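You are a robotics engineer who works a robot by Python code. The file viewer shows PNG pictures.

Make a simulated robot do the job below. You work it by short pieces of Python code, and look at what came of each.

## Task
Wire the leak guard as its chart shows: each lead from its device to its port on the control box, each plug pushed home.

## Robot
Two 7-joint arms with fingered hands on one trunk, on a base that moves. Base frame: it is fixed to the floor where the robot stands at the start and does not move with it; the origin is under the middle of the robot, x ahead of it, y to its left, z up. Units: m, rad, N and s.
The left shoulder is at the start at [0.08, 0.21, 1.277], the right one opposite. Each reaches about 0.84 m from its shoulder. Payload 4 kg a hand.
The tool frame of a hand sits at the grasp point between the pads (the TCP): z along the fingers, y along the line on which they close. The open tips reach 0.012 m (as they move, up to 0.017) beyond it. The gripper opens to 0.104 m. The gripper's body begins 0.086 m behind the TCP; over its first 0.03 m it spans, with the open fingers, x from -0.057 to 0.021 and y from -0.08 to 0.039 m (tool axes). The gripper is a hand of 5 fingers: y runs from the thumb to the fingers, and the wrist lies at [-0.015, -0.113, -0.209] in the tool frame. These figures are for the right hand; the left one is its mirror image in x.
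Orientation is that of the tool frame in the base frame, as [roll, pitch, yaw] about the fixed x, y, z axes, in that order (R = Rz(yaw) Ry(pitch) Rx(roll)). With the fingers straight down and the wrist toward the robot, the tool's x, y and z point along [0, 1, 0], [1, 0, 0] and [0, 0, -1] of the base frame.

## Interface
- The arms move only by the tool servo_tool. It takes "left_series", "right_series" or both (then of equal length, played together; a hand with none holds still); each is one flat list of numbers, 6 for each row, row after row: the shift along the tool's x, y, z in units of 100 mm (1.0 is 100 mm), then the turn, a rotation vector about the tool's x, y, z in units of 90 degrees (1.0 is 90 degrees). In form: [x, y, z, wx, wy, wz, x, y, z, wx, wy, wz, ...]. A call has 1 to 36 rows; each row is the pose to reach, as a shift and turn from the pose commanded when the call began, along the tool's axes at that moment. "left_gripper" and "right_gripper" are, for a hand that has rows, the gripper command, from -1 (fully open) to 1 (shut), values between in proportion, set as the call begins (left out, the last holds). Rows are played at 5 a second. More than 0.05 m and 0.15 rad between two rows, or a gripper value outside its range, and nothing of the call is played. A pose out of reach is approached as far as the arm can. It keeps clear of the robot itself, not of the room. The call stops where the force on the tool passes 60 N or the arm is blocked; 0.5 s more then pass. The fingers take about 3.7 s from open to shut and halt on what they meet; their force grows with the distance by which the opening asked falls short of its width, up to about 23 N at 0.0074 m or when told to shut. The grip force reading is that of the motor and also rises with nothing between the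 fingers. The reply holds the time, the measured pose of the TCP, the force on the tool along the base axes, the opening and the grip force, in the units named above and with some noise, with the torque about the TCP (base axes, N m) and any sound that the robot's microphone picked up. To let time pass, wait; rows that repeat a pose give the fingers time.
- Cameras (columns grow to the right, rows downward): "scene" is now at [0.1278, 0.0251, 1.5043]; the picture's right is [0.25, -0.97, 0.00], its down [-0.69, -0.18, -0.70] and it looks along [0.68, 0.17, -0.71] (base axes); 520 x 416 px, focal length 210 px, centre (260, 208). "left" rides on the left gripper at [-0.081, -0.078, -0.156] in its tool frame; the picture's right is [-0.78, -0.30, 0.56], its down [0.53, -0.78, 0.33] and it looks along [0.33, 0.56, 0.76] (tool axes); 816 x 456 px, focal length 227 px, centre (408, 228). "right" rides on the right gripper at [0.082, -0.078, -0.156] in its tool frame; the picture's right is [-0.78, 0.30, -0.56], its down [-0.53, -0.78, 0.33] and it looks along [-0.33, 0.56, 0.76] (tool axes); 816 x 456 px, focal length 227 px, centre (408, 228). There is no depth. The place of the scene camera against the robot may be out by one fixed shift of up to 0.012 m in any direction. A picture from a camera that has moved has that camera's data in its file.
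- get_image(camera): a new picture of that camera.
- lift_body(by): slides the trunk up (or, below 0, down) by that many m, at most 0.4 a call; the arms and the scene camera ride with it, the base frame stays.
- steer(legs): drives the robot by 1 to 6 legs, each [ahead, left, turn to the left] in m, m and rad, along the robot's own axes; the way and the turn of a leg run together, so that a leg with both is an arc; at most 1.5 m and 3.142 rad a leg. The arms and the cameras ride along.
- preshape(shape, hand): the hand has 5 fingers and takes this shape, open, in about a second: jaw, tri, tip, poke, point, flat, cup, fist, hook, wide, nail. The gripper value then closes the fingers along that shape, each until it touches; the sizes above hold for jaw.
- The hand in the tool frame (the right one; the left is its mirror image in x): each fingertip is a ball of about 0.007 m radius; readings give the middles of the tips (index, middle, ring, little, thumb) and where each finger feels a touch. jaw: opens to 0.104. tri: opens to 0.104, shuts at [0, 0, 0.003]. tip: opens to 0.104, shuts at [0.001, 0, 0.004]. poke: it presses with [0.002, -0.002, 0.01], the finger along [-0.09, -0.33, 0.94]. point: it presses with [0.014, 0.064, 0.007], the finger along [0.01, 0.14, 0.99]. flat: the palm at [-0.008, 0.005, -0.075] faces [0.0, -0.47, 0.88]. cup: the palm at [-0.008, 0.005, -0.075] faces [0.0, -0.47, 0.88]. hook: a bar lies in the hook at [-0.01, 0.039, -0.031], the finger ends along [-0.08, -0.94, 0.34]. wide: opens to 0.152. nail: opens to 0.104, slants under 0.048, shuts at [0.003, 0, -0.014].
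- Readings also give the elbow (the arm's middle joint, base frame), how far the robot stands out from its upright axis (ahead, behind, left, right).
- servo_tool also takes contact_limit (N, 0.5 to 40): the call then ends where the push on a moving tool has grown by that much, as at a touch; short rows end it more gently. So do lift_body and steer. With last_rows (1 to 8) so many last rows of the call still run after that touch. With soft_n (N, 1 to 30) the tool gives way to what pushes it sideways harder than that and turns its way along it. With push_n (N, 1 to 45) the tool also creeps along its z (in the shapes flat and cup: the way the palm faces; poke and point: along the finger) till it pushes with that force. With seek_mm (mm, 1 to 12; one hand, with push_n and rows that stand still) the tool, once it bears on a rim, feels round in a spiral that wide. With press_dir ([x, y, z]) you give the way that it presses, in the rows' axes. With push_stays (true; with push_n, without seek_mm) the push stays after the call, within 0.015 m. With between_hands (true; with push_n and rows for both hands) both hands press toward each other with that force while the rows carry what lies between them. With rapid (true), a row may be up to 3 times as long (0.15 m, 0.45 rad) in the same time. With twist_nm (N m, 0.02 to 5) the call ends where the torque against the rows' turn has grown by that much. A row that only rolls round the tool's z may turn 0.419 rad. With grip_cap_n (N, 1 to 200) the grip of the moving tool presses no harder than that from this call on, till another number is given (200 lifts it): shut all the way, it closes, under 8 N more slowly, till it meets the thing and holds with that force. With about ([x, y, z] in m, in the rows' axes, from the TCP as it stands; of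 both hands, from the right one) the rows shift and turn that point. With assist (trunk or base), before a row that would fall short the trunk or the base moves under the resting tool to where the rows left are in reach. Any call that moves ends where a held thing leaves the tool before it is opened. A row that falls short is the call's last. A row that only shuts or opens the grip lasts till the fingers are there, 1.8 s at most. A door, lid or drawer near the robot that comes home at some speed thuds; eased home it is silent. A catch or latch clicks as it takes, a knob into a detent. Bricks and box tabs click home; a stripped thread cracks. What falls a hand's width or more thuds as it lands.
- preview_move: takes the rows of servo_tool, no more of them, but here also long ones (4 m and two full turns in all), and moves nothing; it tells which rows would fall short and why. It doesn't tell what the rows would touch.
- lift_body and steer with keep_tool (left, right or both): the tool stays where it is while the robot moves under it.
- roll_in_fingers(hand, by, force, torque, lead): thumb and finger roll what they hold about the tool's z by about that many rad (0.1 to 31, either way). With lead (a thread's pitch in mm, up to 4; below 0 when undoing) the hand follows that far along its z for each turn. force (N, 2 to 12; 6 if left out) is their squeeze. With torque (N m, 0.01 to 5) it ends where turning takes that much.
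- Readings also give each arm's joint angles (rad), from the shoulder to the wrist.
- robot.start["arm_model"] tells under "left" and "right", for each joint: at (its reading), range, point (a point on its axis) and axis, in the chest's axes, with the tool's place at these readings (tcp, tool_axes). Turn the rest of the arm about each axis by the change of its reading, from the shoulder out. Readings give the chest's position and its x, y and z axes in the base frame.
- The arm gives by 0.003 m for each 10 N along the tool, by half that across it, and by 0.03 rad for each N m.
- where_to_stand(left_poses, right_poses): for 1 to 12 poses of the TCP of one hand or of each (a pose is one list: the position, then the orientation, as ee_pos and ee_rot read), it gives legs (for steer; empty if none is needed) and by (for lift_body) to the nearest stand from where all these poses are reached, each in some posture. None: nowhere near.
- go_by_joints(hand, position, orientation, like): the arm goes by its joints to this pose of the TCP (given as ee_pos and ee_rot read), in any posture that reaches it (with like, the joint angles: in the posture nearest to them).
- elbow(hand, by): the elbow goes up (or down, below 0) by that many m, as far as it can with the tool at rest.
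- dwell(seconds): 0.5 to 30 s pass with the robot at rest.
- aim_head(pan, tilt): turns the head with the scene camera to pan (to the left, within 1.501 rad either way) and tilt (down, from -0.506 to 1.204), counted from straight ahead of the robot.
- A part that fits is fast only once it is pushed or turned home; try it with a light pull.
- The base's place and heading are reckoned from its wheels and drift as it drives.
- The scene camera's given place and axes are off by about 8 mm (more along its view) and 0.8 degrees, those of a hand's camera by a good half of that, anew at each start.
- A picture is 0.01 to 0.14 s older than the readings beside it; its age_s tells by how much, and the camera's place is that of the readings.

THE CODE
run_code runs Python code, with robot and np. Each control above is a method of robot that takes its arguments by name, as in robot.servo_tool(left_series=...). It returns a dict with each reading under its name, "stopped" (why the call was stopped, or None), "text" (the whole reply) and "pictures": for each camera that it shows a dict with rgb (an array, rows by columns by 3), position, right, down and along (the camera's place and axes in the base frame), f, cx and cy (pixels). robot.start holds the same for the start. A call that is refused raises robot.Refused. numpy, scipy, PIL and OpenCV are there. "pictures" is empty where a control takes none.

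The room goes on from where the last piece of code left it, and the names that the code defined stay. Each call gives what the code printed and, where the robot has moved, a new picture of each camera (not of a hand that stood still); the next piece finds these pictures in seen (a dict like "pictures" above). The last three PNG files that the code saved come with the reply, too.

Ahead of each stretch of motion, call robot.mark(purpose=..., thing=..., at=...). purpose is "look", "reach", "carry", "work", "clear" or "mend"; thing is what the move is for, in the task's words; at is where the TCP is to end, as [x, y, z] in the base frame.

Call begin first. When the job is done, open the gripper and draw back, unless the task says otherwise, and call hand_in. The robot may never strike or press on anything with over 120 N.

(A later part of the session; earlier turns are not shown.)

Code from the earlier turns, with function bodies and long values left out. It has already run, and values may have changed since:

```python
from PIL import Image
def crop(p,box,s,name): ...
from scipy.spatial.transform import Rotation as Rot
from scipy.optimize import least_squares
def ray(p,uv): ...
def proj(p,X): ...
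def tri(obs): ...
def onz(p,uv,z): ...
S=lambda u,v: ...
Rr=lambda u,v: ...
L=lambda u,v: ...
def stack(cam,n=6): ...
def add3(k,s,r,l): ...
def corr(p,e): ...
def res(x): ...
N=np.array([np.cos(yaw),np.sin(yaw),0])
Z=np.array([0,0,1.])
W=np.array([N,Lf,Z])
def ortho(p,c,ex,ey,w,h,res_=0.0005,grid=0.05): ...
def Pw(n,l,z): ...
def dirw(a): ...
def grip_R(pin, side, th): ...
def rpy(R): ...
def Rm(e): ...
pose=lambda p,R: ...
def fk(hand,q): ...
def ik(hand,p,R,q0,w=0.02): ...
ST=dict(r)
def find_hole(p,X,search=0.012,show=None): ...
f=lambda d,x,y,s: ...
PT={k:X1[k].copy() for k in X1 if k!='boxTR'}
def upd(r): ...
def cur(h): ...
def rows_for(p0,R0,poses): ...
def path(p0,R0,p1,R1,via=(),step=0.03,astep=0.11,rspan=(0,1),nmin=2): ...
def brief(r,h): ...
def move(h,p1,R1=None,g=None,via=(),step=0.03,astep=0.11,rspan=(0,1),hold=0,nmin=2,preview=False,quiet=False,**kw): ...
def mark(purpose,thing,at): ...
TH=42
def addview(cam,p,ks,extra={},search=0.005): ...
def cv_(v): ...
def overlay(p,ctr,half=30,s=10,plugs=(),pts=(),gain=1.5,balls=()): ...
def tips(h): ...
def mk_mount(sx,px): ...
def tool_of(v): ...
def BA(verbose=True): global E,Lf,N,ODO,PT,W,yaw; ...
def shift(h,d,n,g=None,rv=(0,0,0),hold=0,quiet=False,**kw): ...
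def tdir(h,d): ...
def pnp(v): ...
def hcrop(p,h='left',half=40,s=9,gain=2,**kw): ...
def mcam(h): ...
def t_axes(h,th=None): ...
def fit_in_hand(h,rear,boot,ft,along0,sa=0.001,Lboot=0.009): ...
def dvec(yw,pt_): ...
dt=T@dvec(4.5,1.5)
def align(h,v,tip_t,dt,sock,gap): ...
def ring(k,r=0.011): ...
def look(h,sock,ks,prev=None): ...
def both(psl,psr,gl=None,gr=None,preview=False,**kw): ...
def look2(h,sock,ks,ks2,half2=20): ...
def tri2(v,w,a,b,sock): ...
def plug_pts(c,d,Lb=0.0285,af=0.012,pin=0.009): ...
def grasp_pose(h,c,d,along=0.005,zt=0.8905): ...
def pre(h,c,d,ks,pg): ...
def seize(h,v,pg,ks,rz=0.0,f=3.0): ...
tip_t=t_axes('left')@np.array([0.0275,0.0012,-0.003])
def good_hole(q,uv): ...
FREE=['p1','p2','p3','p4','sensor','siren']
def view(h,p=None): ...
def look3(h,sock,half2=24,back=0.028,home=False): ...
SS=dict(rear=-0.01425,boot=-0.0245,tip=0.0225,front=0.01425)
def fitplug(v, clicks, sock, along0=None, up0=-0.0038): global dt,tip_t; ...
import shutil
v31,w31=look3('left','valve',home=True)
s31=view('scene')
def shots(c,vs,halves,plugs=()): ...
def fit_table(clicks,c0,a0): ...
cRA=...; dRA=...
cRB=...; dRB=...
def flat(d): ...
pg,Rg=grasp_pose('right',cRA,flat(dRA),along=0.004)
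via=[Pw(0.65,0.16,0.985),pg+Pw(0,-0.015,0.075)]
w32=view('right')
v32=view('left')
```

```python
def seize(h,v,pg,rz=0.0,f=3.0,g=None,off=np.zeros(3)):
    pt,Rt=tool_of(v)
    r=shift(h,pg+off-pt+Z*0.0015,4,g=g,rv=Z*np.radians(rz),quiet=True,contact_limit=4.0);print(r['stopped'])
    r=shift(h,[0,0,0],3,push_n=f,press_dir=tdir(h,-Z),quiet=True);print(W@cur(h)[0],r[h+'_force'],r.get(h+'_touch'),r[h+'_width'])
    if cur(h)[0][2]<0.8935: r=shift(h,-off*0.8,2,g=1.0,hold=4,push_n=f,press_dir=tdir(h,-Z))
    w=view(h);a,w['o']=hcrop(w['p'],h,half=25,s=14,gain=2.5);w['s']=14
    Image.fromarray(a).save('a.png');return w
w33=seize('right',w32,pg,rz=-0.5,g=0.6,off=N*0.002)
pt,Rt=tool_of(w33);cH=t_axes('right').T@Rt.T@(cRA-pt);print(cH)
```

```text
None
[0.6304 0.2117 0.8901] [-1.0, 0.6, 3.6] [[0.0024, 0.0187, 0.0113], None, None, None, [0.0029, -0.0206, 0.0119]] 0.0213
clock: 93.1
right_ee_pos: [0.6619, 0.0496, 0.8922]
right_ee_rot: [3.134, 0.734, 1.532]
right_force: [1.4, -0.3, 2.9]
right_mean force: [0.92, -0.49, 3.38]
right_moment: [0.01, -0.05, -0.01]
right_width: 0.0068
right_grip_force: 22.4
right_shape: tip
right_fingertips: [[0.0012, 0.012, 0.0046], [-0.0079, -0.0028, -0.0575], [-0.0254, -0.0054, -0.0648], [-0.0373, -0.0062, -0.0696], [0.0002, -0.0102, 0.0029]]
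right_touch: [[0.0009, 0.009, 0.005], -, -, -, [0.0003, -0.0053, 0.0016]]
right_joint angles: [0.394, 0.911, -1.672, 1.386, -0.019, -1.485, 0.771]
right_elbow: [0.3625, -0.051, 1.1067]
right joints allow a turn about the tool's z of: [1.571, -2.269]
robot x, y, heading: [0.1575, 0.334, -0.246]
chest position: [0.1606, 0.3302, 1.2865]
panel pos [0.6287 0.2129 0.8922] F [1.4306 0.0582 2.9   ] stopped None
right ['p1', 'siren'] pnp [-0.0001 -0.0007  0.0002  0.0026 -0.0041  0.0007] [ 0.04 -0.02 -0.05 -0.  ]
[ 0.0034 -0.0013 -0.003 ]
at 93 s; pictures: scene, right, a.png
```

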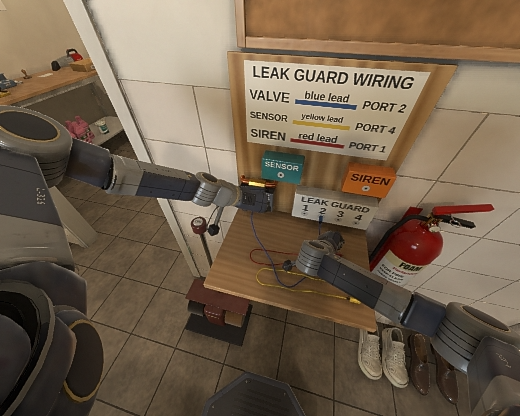

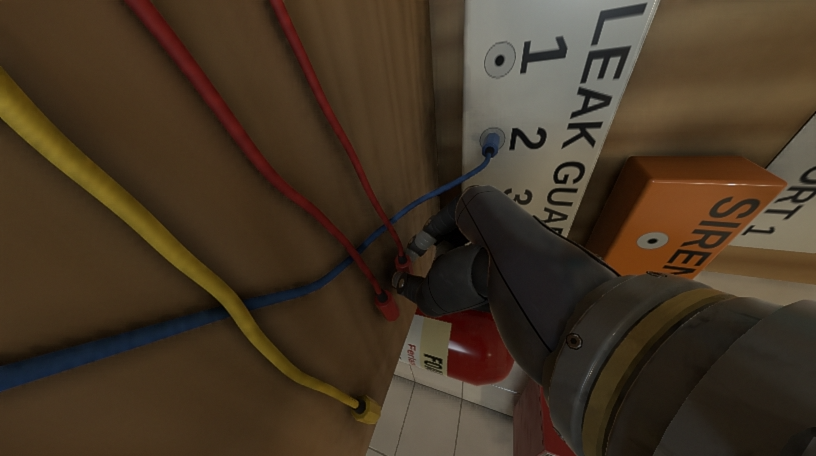

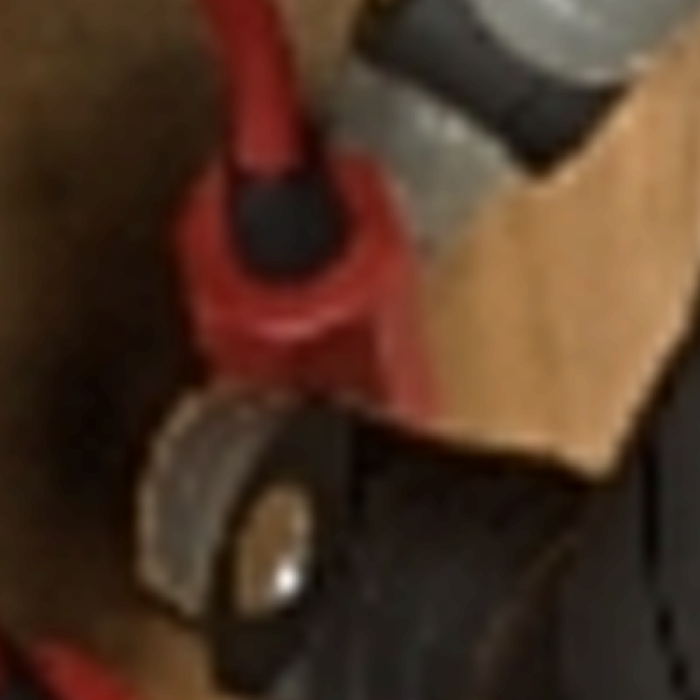

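```python
fitplug(w33,[(w33,'rear',(287,238),0),(w33,'boot',(268,150),0),(w33,'edge',(442,410),0),(w33,'edge',(205,350),0)],'p1',cH[0],up0=-0.003)
def standoff(h,sock,gap=0.010):
    Ri=grip_R(N,-1 if h=='left' else 1,TH);d=Ri@dt;ax=np.cross(d,N);Ri=Rot.from_rotvec(ax*0.6).as_matrix()@Ri
    return PT[sock]-N*gap-Ri@tip_t,Ri
p1,Ri=standoff('right','p1');p0=cur('right')[0]
via=[p0+Pw(0,0,0.10),Pw(0.62,0.345,0.975),p1-N*0.045]
r=move('right',p1,Ri,via=via,rspan=(0.1,0.95),step=0.022,astep=0.11,preview=True)
if r['text'].startswith('every'):
    mark('carry','red lead, first plug to port 1',p1+N*0.019)
    r=move('right',p1,Ri,via=via,rspan=(0.1,0.95),step=0.022,astep=0.11,hold=1)
    w34,v34=look3('right','p1')
```

```text
centre [ 0.0034  0.0012 -0.0031] yaw,pitch [ 0.9846 -5.6622] +- [1.6985 1.1095] tip [ 0.0266  0.0016 -0.0054] res [ 0.4 -0.  -0.7  0.1  0.7  1.2 -0.3  0.   0.1 -0.5  0. ]
tip-sock [-0.1025 -0.1556 -0.0617] dir [ 0.2312 -0.9679 -0.0984]
20 every row is in reach
right fingertips at the last pose, as now bent (base frame): [[0.77, 0.164, 0.945], [0.729, 0.16, 0.995], [0.735, 0.155, 1.012], [0.74, 0.154, 1.024], [0.763, 0.143, 0.947]]
clock: 97.4
right_ee_pos: [0.7647, 0.1521, 0.9479]
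right_ee_rot: [3.141, 0.784, 2.875]
right_force: [0.6, 0.5, -0.5]
right_moment: [-0.01, 0.01, -0.01]
right_width: 0.0087
right_grip_force: 10.0
right_shape: tip
right_fingertips: [[0.0012, 0.012, 0.0046], [-0.0078, -0.0017, -0.059], [-0.0246, -0.004, -0.0664], [-0.0373, -0.0063, -0.071], [0.0008, -0.0112, 0.002]]
right_touch: [[0.0007, 0.0077, 0.0037], -, -, -, [0.0007, -0.0061, 0.0033]]
right_joint angles: [0.433, 1.459, -2.094, 1.311, 0.668, -0.112, -0.047]
right_elbow: [0.4099, -0.0934, 1.2605]
right joints allow a turn about the tool's z of: [4.014, -0.349]
robot x, y, heading: [0.1575, 0.334, -0.246]
chest position: [0.1618, 0.329, 1.2858]
panel pos [0.7027 0.3378 0.9479] F [ 0.4565  0.6337 -0.5   ] stopped None
right ['p3', 'sensor'] pnp [ 0.0003  0.0005  0.0006 -0.001  -0.0015 -0.002 ] [ 0.05  0.02 -0.05  0.  ]
left ['p1', 'siren'] pnp [ 0.0001 -0.0002  0.      0.0008  0.0004  0.0007] [-0.02 -0.01  0.03 -0.02]
tool [0.7027 0.3386 0.948 ]
at 98 s; pictures: scene, right, b.png, a.png
```

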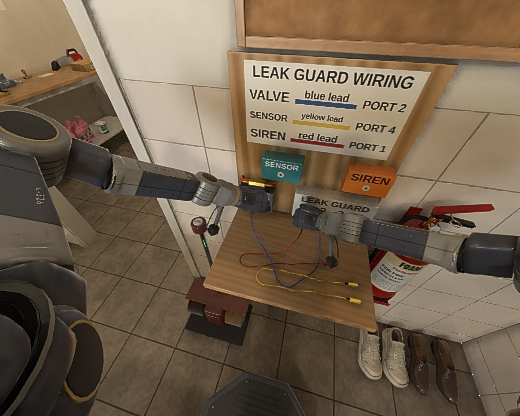

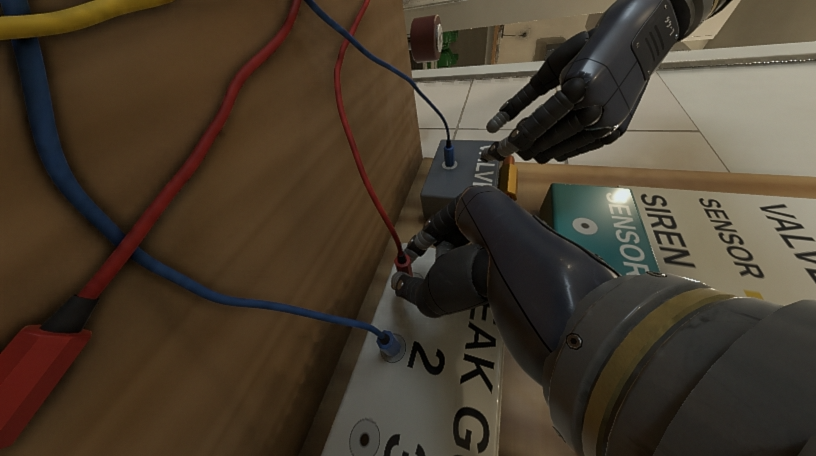

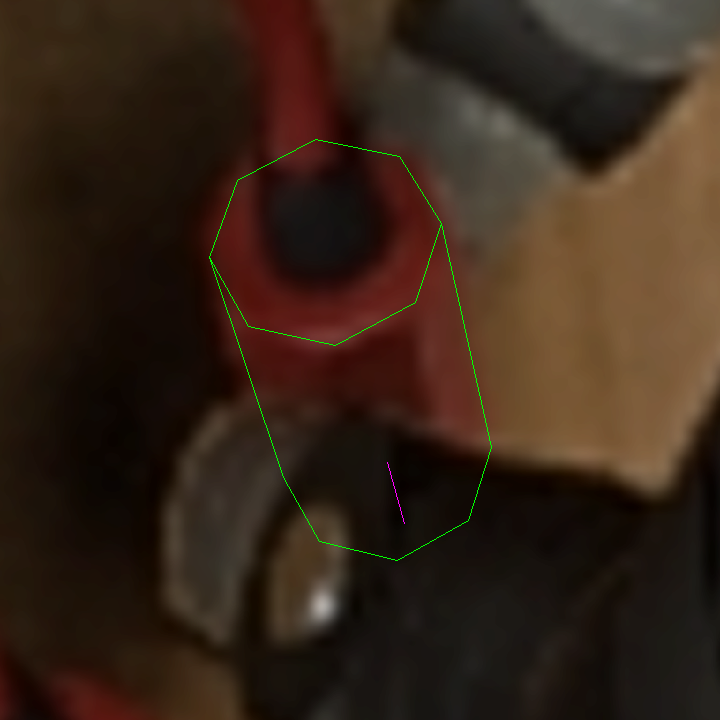

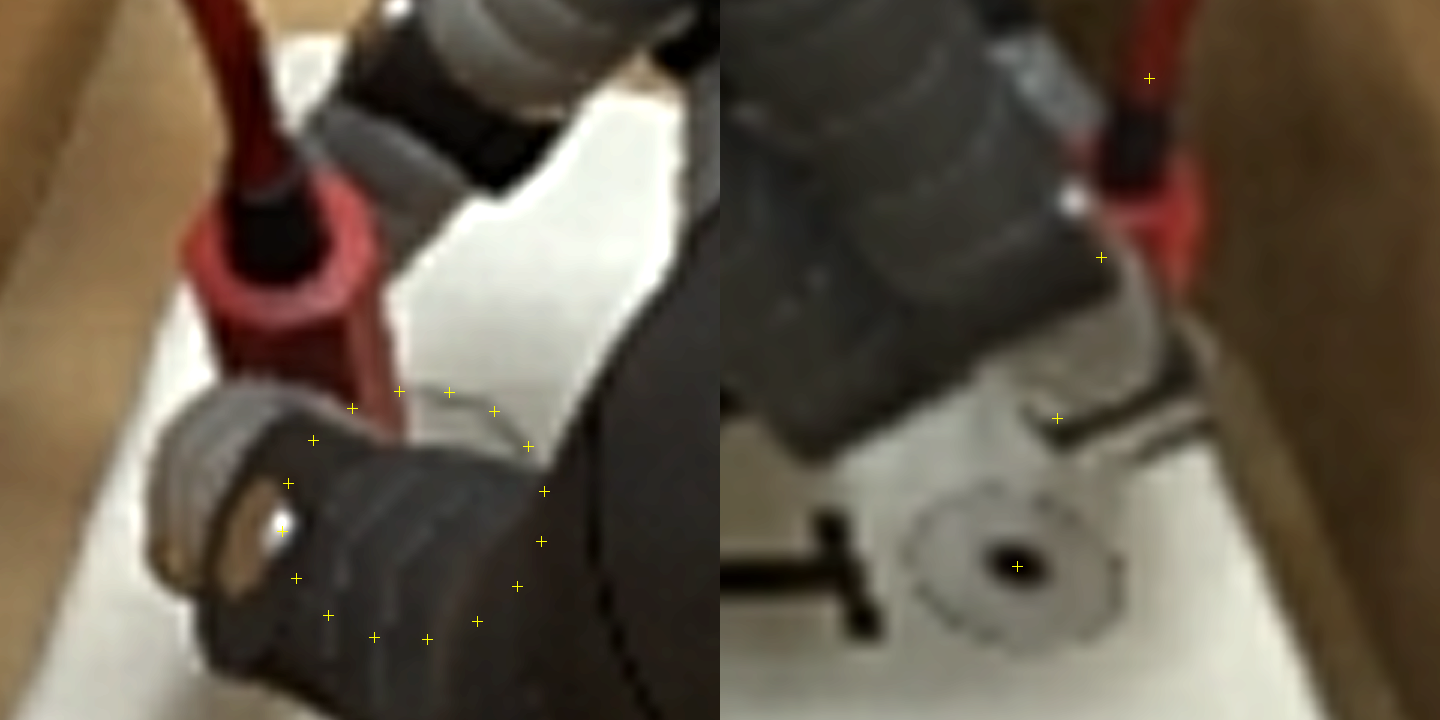

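```python
fitplug(w34,[(w34,'rear',(283,245),0),(w34,'boot',(266,170),0),(w34,'edge',(408,425),0),(w34,'edge',(220,370),0),(v34,'rear',(1132,180),720),(v34,'boot',(1145,98),720)],'p1',cH[0]+0.001,up0=-0.003)
d,rv=align('right',w34,tip_t,dt,'p1',0.003);print(W@d,np.degrees(W@rv))
if np.linalg.norm(d)<0.014 and np.linalg.norm(rv)<0.15:
    r=shift('right',d,3,rv=rv,hold=1,quiet=True)
    w35,v35=look3('right','p1');pt,Rt=tool_of(w35);print('tip-sock',W@(pt+Rt@tip_t-PT['p1']),W@cur('right')[0],r['right_force'],r['right_grip_force'])
```

```text
centre [ 0.0032  0.0009 -0.0034] yaw,pitch [-0.7347 -6.5163] +- [1.3851 0.859 ] tip [ 0.0263  0.0007 -0.006 ] res [ 0.1  0.6  0.1 -0.2  0.2  0.1 -0.5  0.9  0.7 -0.6  0.3 -0.2 -0.1 -0.6 -1.2]
tip-sock [-0.0093 -0.003  -0.0041] dir [ 0.9975 -0.0324 -0.0628]
[0.0061 0.0021 0.0025] [-0.     -3.6009  1.8553]
right ['sensor'] pnp [-0.0004 -0.0002  0.0003  0.0005 -0.0015 -0.0003] [-0.02 -0.01]
left ['p1', 'siren'] pnp [-0.     -0.0003  0.0001  0.0006  0.0004  0.0008] [-0.05 -0.01  0.05 -0.02]
tool [0.7083 0.3405 0.9509]
tip-sock [-0.0035 -0.0002  0.0006] [0.7078 0.3399 0.9516] [-0.8, -0.1, 0.1] 10.2
at 99 s; pictures: scene, right, b.png, a.png
```

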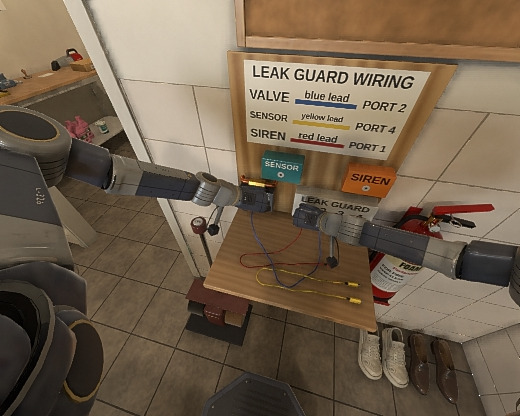

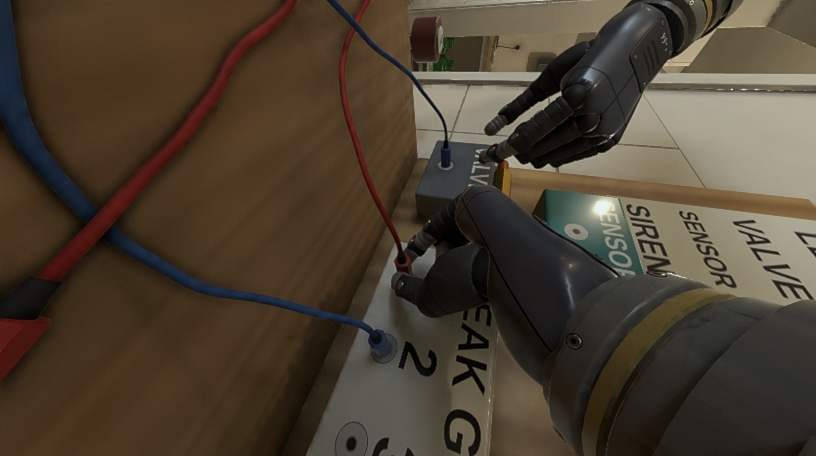

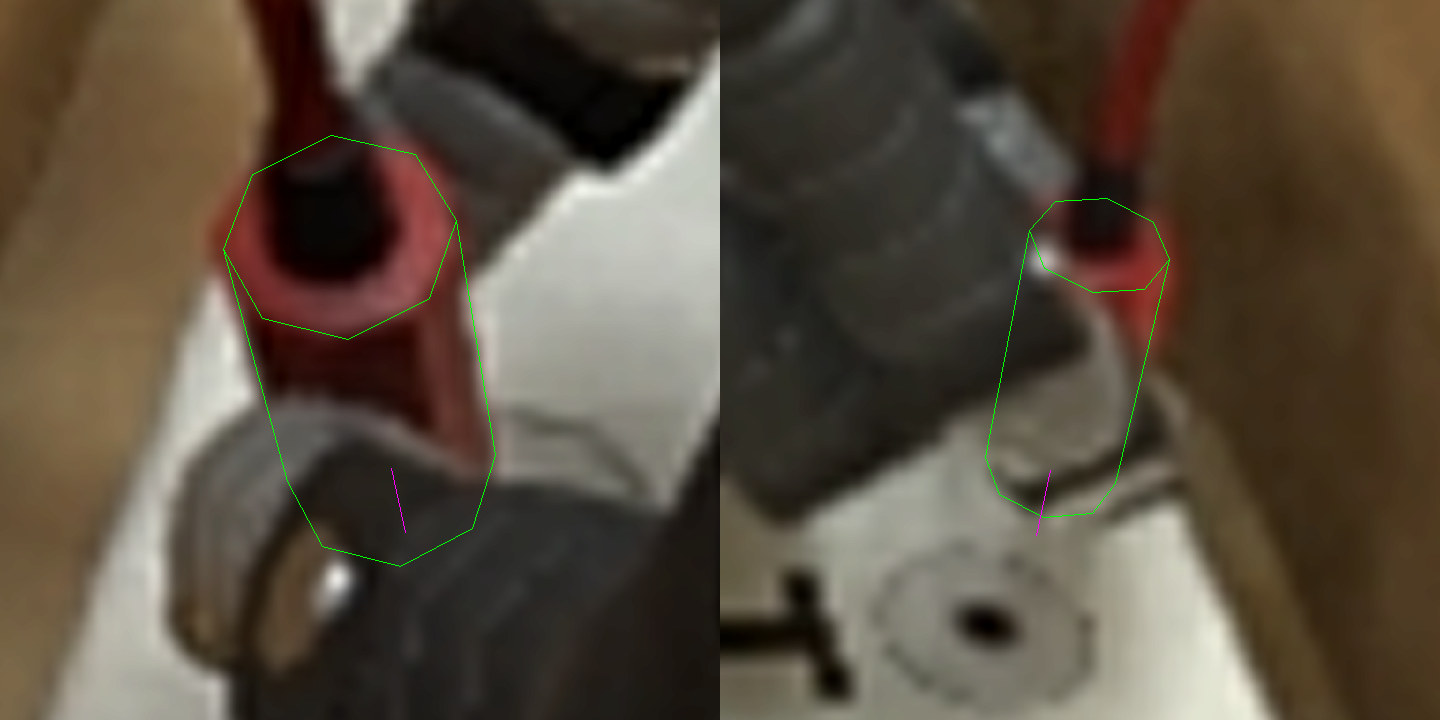

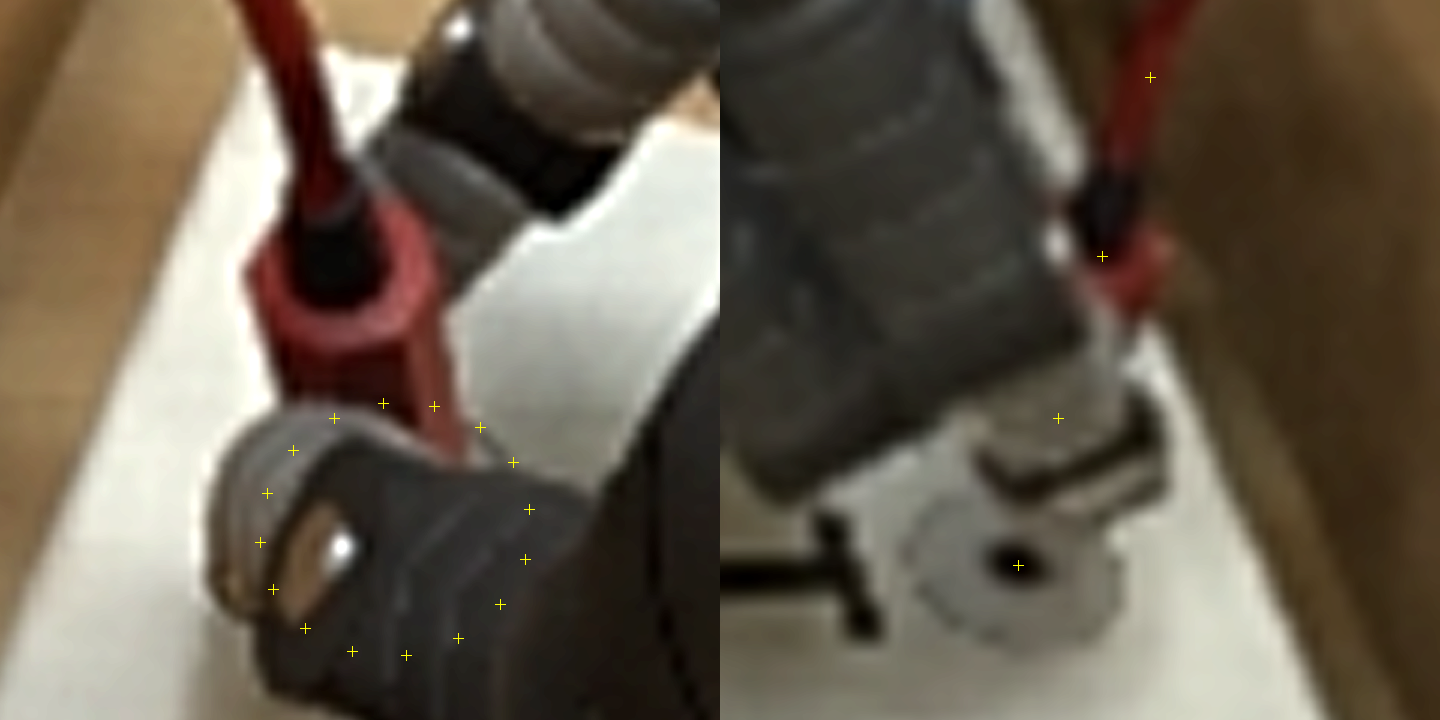

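```python
def feed(h,sock,v):
    pt,Rt=tool_of(v);e=W@(pt+Rt@tip_t-PT[sock])
    p0,R0=cur(h);n=int(np.ceil((0.0065-e[0])/0.0018))
    ps=[(p0+Pw((0.0065-e[0])*(i+1)/n,-e[1],-e[2]),R0) for i in range(n)]
    r=upd(robot.servo_tool(**{h+'_series':rows_for(p0,R0,ps)},contact_limit=3.0))
    w=view(h);pt,Rt=tool_of(w);e=W@(pt+Rt@tip_t-PT[sock]);print('fed: tip-sock',e,'F',W@r[h+'_force'],r[h+'_grip_force'],r['stopped']);return w,e
mark('work','red lead, push the plug home in port 1',cur('right')[0]+N*0.013)
w36,e=feed('right','p1',w35)
w36,v36=look3('right','p1',home=True);shutil.move('a.png','b.png')
if e[0]>0.0035:
    r=shift('right',Pw(0,-0.0035,0),8,push_n=15.0,press_dir=tdir('right',N))
    w37,v37=look3('right','p1',home=True)
```

```text
right ['sensor'] pnp [-0.0001 -0.0004  0.0001  0.0008 -0.0005 -0.0006] [-0.01 -0.02]
fed: tip-sock [ 0.0033 -0.0001 -0.0003] F [-1.533   0.7415 -1.1   ] 17.3 stopped in row 6 (right hand): the force on the tool changed by as much as was asked; the commanded pose now lies on the row's line, as far along as the tool got
right ['sensor'] pnp [-0.0001 -0.0004  0.0001  0.0008 -0.0005 -0.0006] [-0.01 -0.02]
left ['siren'] pnp [ 0.0001 -0.0002 -0.      0.0008  0.0004  0.0006] [ 0.01 -0.02]
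tool [0.7151 0.3403 0.9501]
at 101 s; pictures: scene, right, b.png
```

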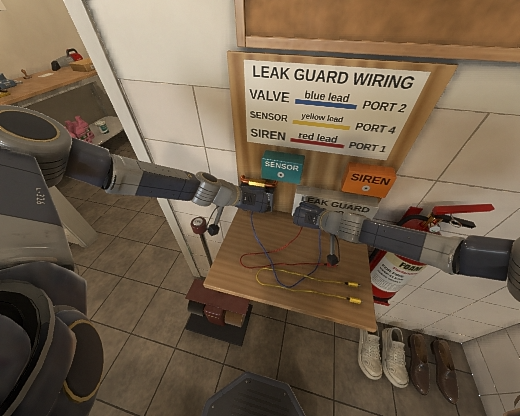

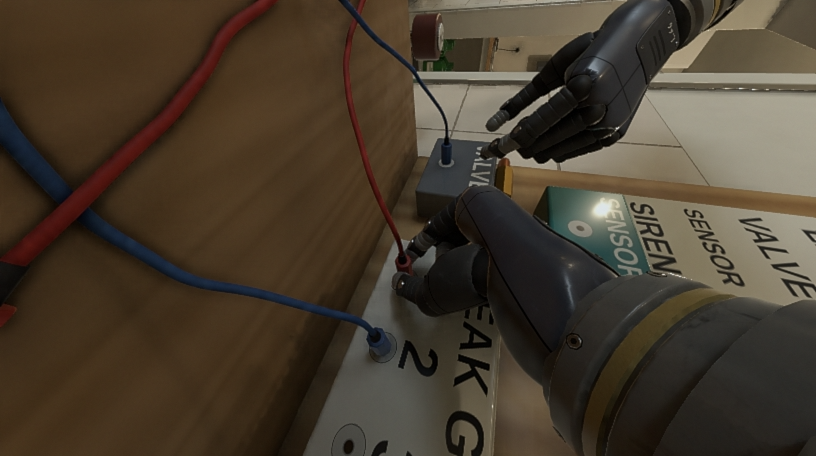

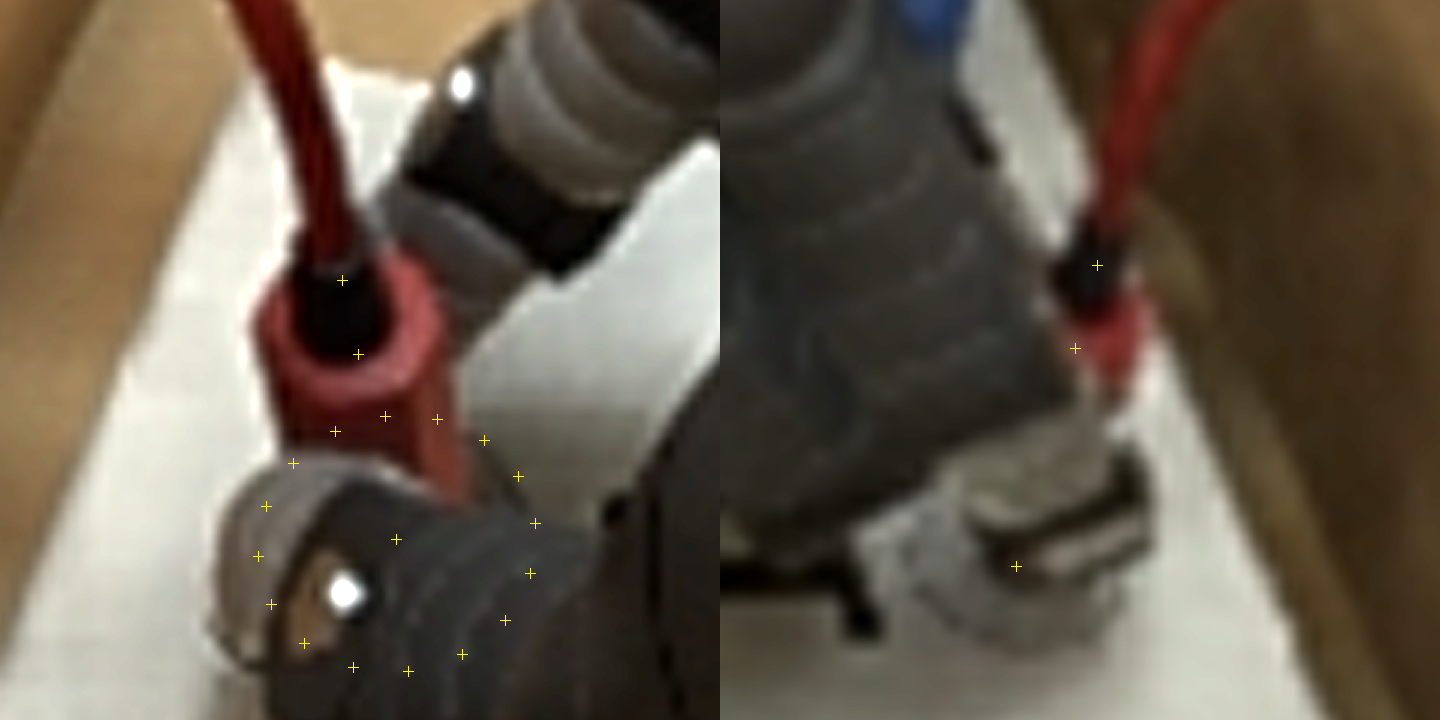

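```python
tri2(w36,v36,(348,323),(1087,300),'p1')
r=shift('right',Pw(0,-0.0033,0),8,push_n=15.0,press_dir=tdir('right',N))
w37,v37=look3('right','p1',home=True)
```

```text
[-0.0343 -0.0006 -0.0001] [[-0.1, -0.1], [-0.1, 0.0]]
clock: 102.4
right_ee_pos: [0.7862, 0.1504, 0.9513]
right_ee_rot: [3.139, 0.841, 2.917]
right_force: [-11.6, 3.1, -0.6]
right_moment: [0.0, 0.04, 0.05]
right_width: 0.0063
right_grip_force: 23.6
right_shape: tip
right_fingertips: [[0.0007, 0.0106, 0.0041], [-0.0078, -0.0017, -0.059], [-0.0246, -0.004, -0.0664], [-0.0373, -0.0063, -0.071], [0.0018, -0.0109, 0.002]]
right_touch: [[0.0014, 0.0087, 0.0042], -, -, -, [0.001, -0.0063, 0.0027]]
right_joint angles: [0.391, 1.459, -2.124, 1.206, 0.651, -0.005, -0.056]
right_elbow: [0.4139, -0.0832, 1.2657]
right joints allow a turn about the tool's z of: [0.873, -0.349]
robot x, y, heading: [0.1575, 0.3341, -0.246]
chest position: [0.1595, 0.3305, 1.2853]
heard: snap
panel pos [0.7239 0.3415 0.9513] F [-12.0066   0.1126  -0.6   ] stopped None
right [] left ['siren'] pnp [-0.0001  0.     -0.     -0.0002 -0.0003 -0.0002] [-0.01  0.  ]
tool [0.7241 0.3405 0.95  ]
at 102 s; pictures: scene, right, a.png
```

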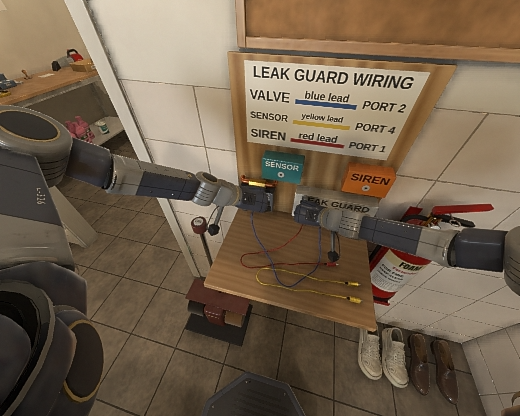

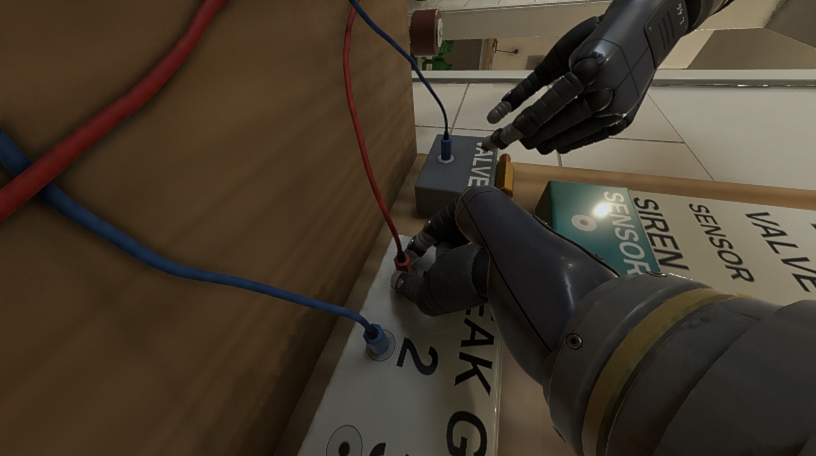

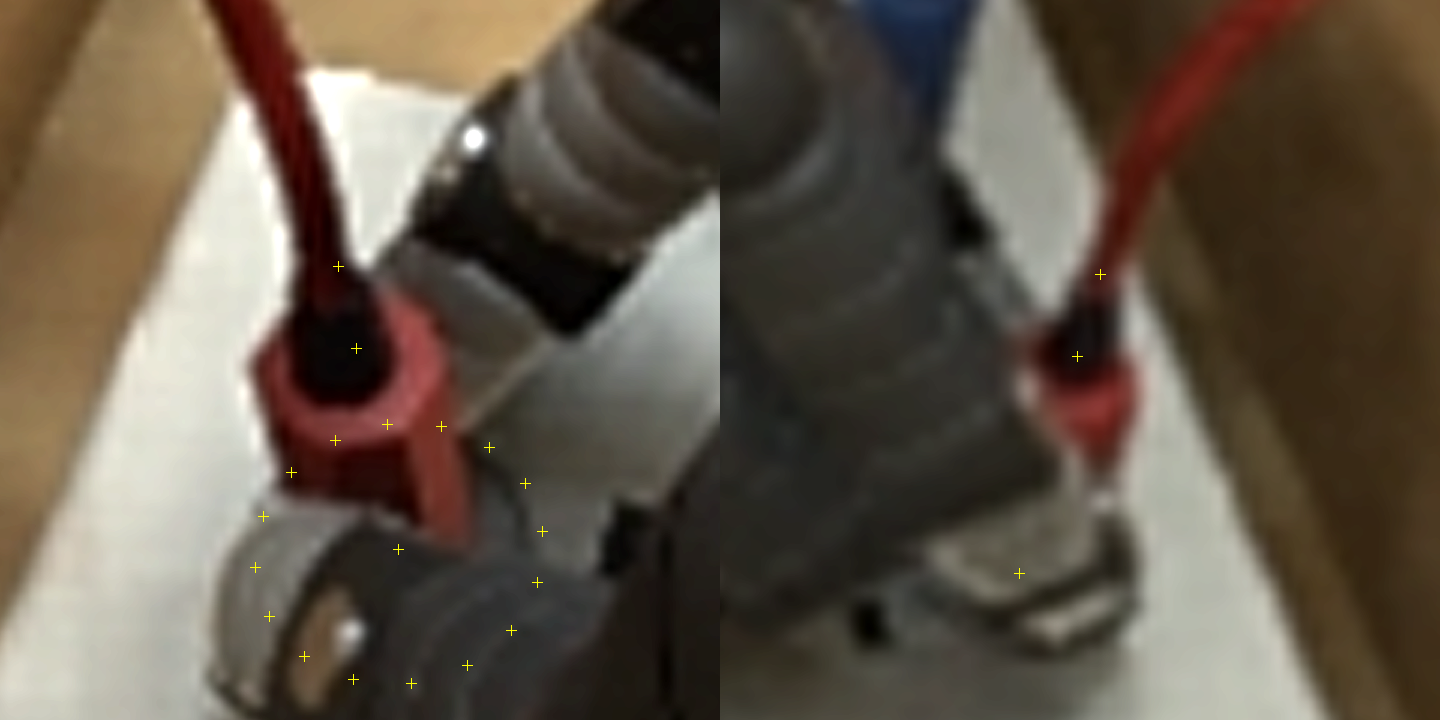

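```python
def pullcheck(h,lat):
    F=-(W@ST[h+'_force'])[0]
    r=shift(h,Pw(-0.0007*F,lat,0),3,quiet=True);print(W@r[h+'_force'],W@cur(h)[0],r.get('heard'))
    r=shift(h,[0,0,0],5,push_n=2.5,press_dir=tdir(h,-N),quiet=True);print('pull',W@r[h+'_force'],W@r[h+'_mean force'],W@cur(h)[0],r.get('heard'),r['stopped'],r[h+'_grip_force'])
pullcheck('right',0.0028)
FREE.remove('p1')
w38,v38=look3('right','p1',home=True);shutil.move('a.png','b.png')
s38=view('scene')
shots(cRB,[v38,s38],[25,20],[(cRB,dRB)])
```

```text
[-1.998   1.3447 -1.4   ] [0.7225 0.3409 0.9515] None
pull [ 4.9199  0.5427 -2.6   ] [ 1.9975  1.2263 -1.69  ] [0.7226 0.3393 0.9504] None None 22.9
right [] left ['siren'] pnp [ 0.0001 -0.0005 -0.0001  0.0023 -0.      0.001 ] [ 0.01 -0.04]
tool [0.7227 0.3391 0.9503]
scene ['sensor', 'siren'] pnp [-0.     -0.0001 -0.0001  0.0005 -0.0001 -0.0003] [-0.04 -0.    0.03 -0.01]
at 105 s; pictures: scene, b.png, a.png
```

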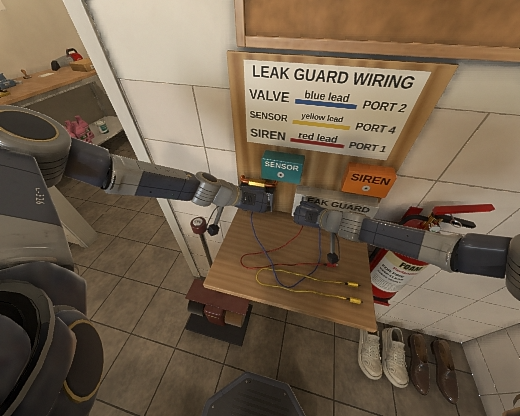

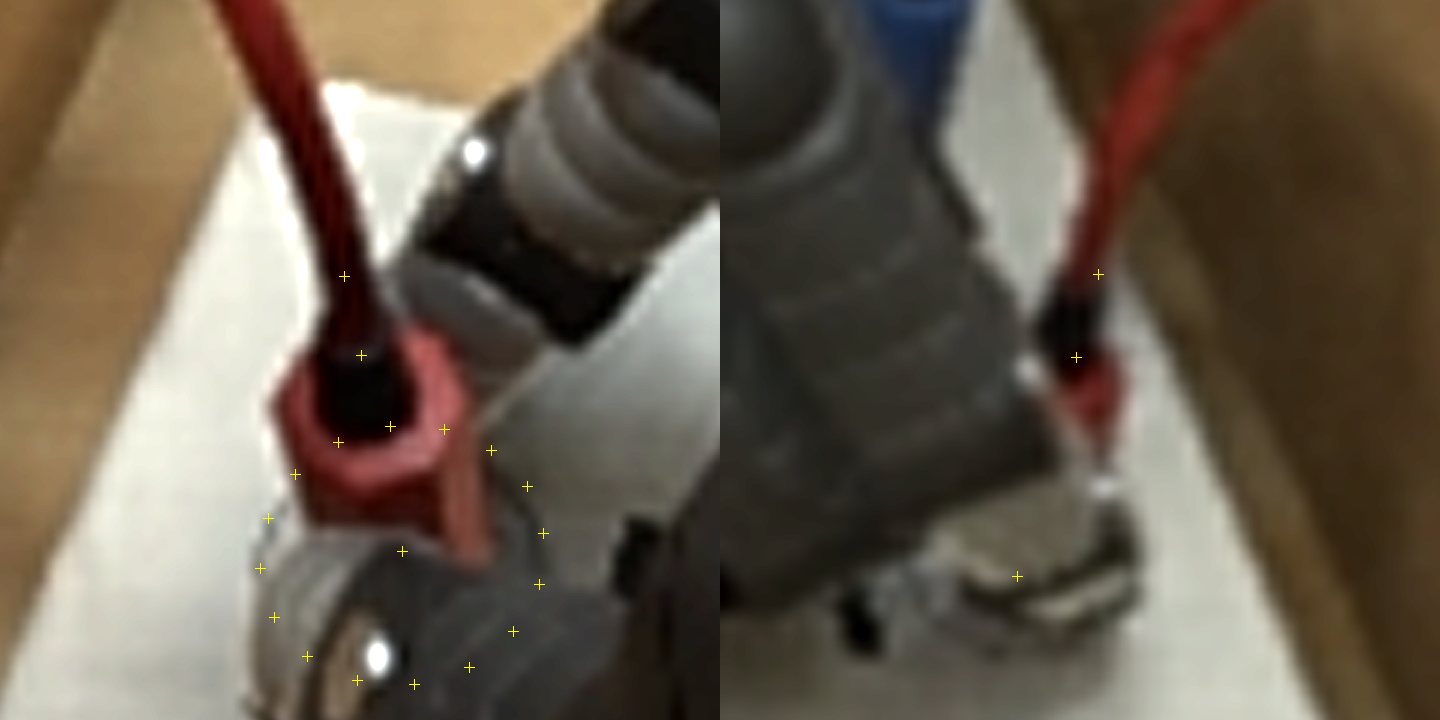

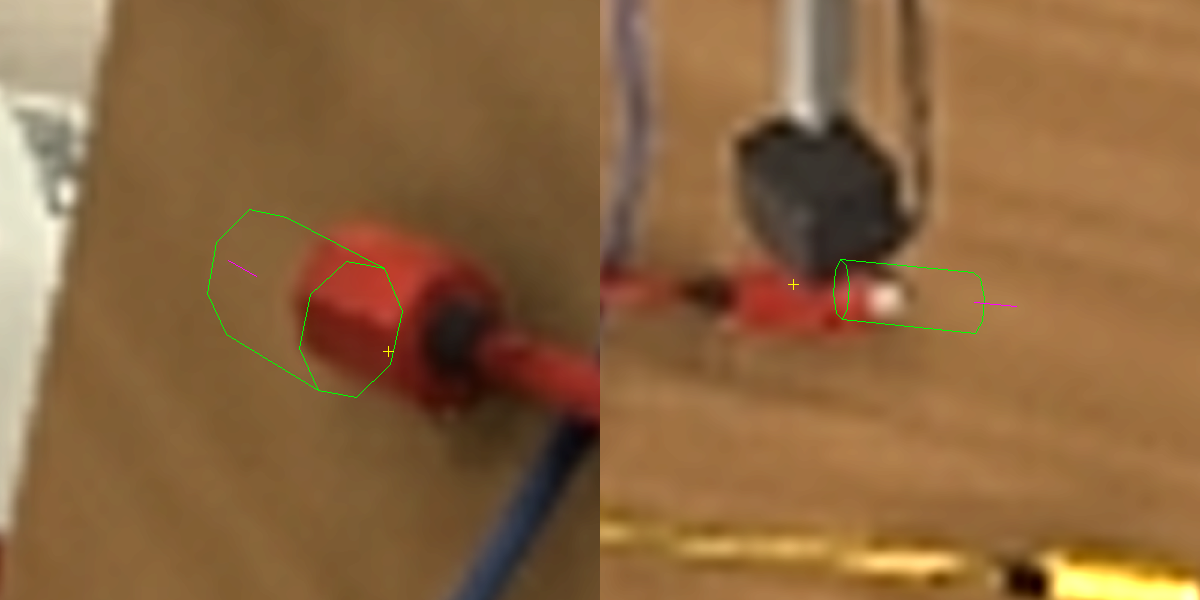

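```python
cRB,dRB=fit_table([(v38,'rear',(452,338)),(v38,'boot',(495,356)),(v38,'mid',(398,312)),(s38,'mid',(800,298)),(s38,'boot',(683,292)),(s38,'tip',(900,299))],cRB,-80)
pg,Rg=grasp_pose('right',cRB,flat(dRB),along=0.0045)
def release(h,g=0.38):
    F=W@ST[h+'_force'];d=np.clip(F*0.0007,-0.003,0.003)
    r=shift(h,Pw(*d),1,g=g,hold=3,quiet=True);print('released',r[h+'_width'],r[h+'_force'],r.get(h+'_touch'),r['stopped'])
mark('clear','red lead, plug in port 1',cur('right')[0])
release('right')
p0=cur('right')[0];via=[p0+Pw(-0.02,0,0.06),Pw(0.60,0.30,1.0),pg+Z*0.075]
r=move('right',pg+Z*0.018,Rg,via=via,rspan=(0.15,0.9),step=0.025,astep=0.12,preview=True)
if r['text'].startswith('every'):
    mark('reach','red lead, second plug',pg)
    r=move('right',pg+Z*0.018,Rg,via=via,rspan=(0.15,0.9),step=0.025,astep=0.12,hold=1)
    w39,v39=look3('right','p1',home=True);shutil.move('a.png','b.png');w39h,v39h=dict(w39),dict(v39)
    shots(cRB,[w39,v39],[30,25],[(cRB,dRB)])
```

```text
[0.5886 0.2284 0.8864] [-79.7334   0.8115] [ 0.1 -0.1  0.  -0.2 -0.3  0.4 -0.4  0.   0.1 -0.1  0.1  0.8 -0.1  0.3]
released 0.0344 [0.3, -0.2, 0.5] None None
21 every row is in reach
right fingertips at the last pose, as now bent (base frame): [[0.651, 0.076, 0.904], [0.625, 0.106, 0.949], [0.622, 0.1, 0.966], [0.62, 0.096, 0.979], [0.604, 0.08, 0.905]]
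clock: 110.5
right_ee_pos: [0.628, 0.0807, 0.9066]
right_ee_rot: [3.139, 0.734, 1.495]
right_force: [0.3, 0.1, -0.5]
right_moment: [0.04, 0.02, -0.01]
right_width: 0.0348
right_grip_force: 0.0
right_shape: tip
right_fingertips: [[-0.0004, 0.0231, 0.004], [-0.0082, -0.0043, -0.0467], [-0.0258, -0.0068, -0.0546], [-0.0362, -0.0093, -0.0616], [0.0001, -0.0253, 0.0023]]
right_joint angles: [0.353, 0.82, -1.599, 1.494, -0.105, -1.658, 0.747]
right_elbow: [0.3537, -0.0312, 1.0818]
right joints allow a turn about the tool's z of: [1.92, -2.618]
robot x, y, heading: [0.1575, 0.334, -0.246]
chest position: [0.1618, 0.3302, 1.2852]
panel pos [0.5881 0.2346 0.9066] F [ 0.2656  0.1716 -0.5   ] stopped None
right ['siren'] pnp [-0.0001 -0.0008  0.      0.0017 -0.0003 -0.0015] [-0.   -0.04]
left ['p3', 'p4', 'siren'] pnp [ 0.0001 -0.0005 -0.0002  0.0027 -0.      0.0006] [ 0.01 -0.02 -0.01  0.    0.01 -0.03]
tool [0.5885 0.2341 0.9055]
at 110 s; pictures: scene, right, b.png, a.png
```

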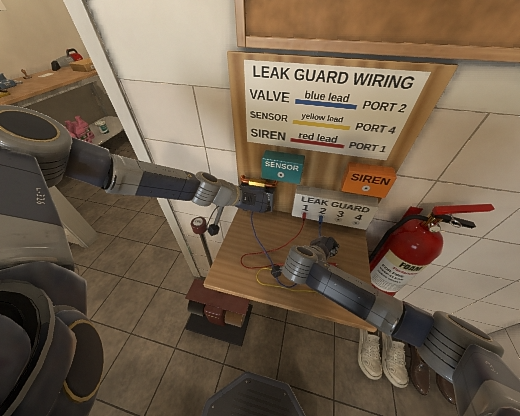

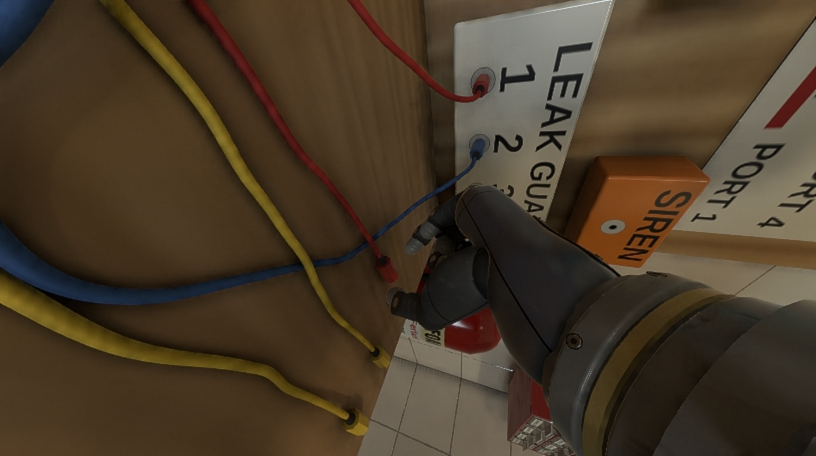

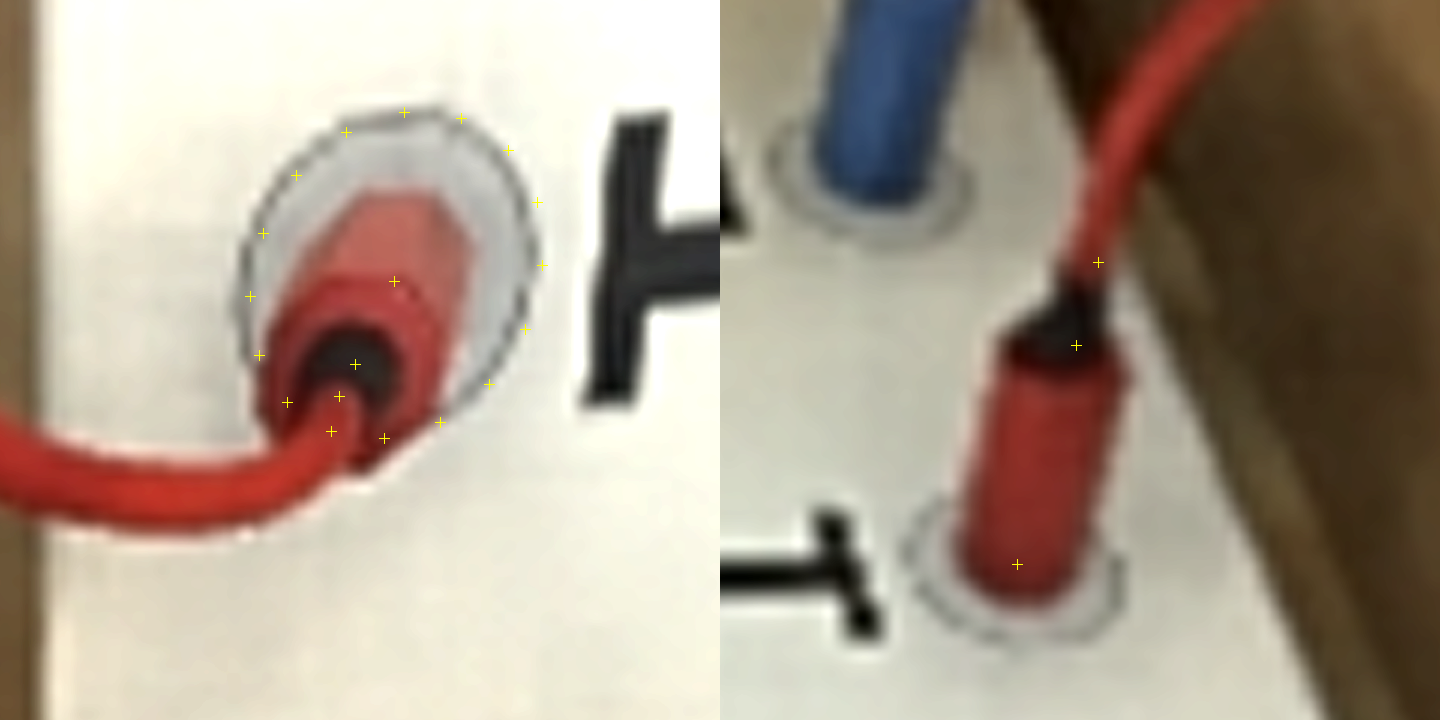

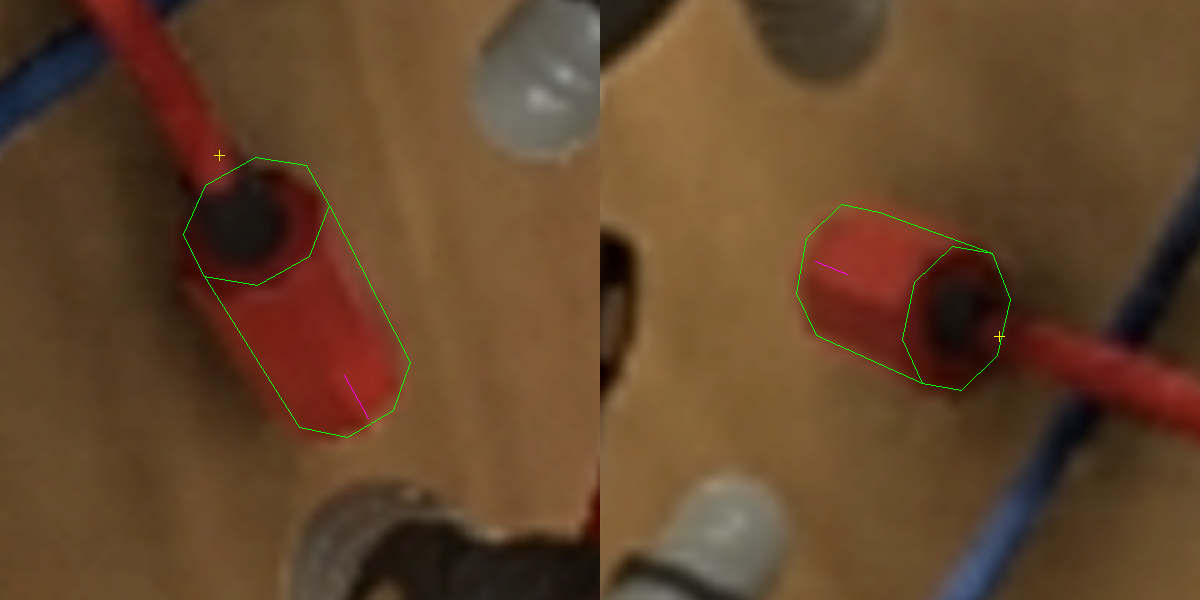

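```python
tri2(w39h,v39h,(350,372),(1065,350),'p1')
w40=seize('right',w39,pg+Pw(-0.0005,-0.0004,0),rz=0,g=0.45)
pt,Rt=tool_of(w40);cH=t_axes('right').T@Rt.T@(cRB-pt);print(cH)
```

```text
[-0.0273 -0.001  -0.    ] [[0.5, 0.2], [0.3, 0.1]]
None
[0.5866 0.2309 0.8913] [0.2, 0.2, -0.1] [None, None, None, None, [0.002, -0.0245, 0.0125]] 0.03
clock: 115.4
right_ee_pos: [0.6255, 0.0775, 0.8915]
right_ee_rot: [3.138, 0.734, 1.498]
right_force: [0.0, 0.4, 1.4]
right_mean force: [0.57, -0.38, 2.91]
right_moment: [-0.02, -0.01, 0.01]
right_width: 0.0087
right_grip_force: 22.6
right_shape: tip
right_fingertips: [[0.0009, 0.0107, 0.0036], [-0.0094, -0.0018, -0.0579], [-0.0247, -0.0048, -0.0654], [-0.0369, -0.0058, -0.0699], [0.0, -0.0113, 0.0018]]
right_touch: [[0.0011, 0.0067, 0.0042], -, -, -, [0.0013, -0.0064, 0.0032]]
right_joint angles: [0.363, 0.794, -1.618, 1.464, -0.129, -1.623, 0.766]
right_elbow: [0.3493, -0.0317, 1.0752]
right joints allow a turn about the tool's z of: [1.745, -2.618]
robot x, y, heading: [0.1575, 0.334, -0.246]
chest position: [0.1614, 0.3304, 1.2852]
panel pos [0.5865 0.2309 0.8915] F [-0.0996  0.3874  1.4   ] stopped None
right ['siren'] pnp [-0.0002 -0.0004  0.0001  0.0009 -0.0008 -0.0009] [-0.01 -0.02]
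[ 0.0036  0.0004 -0.0041]
at 115 s; pictures: scene, right, a.png
```

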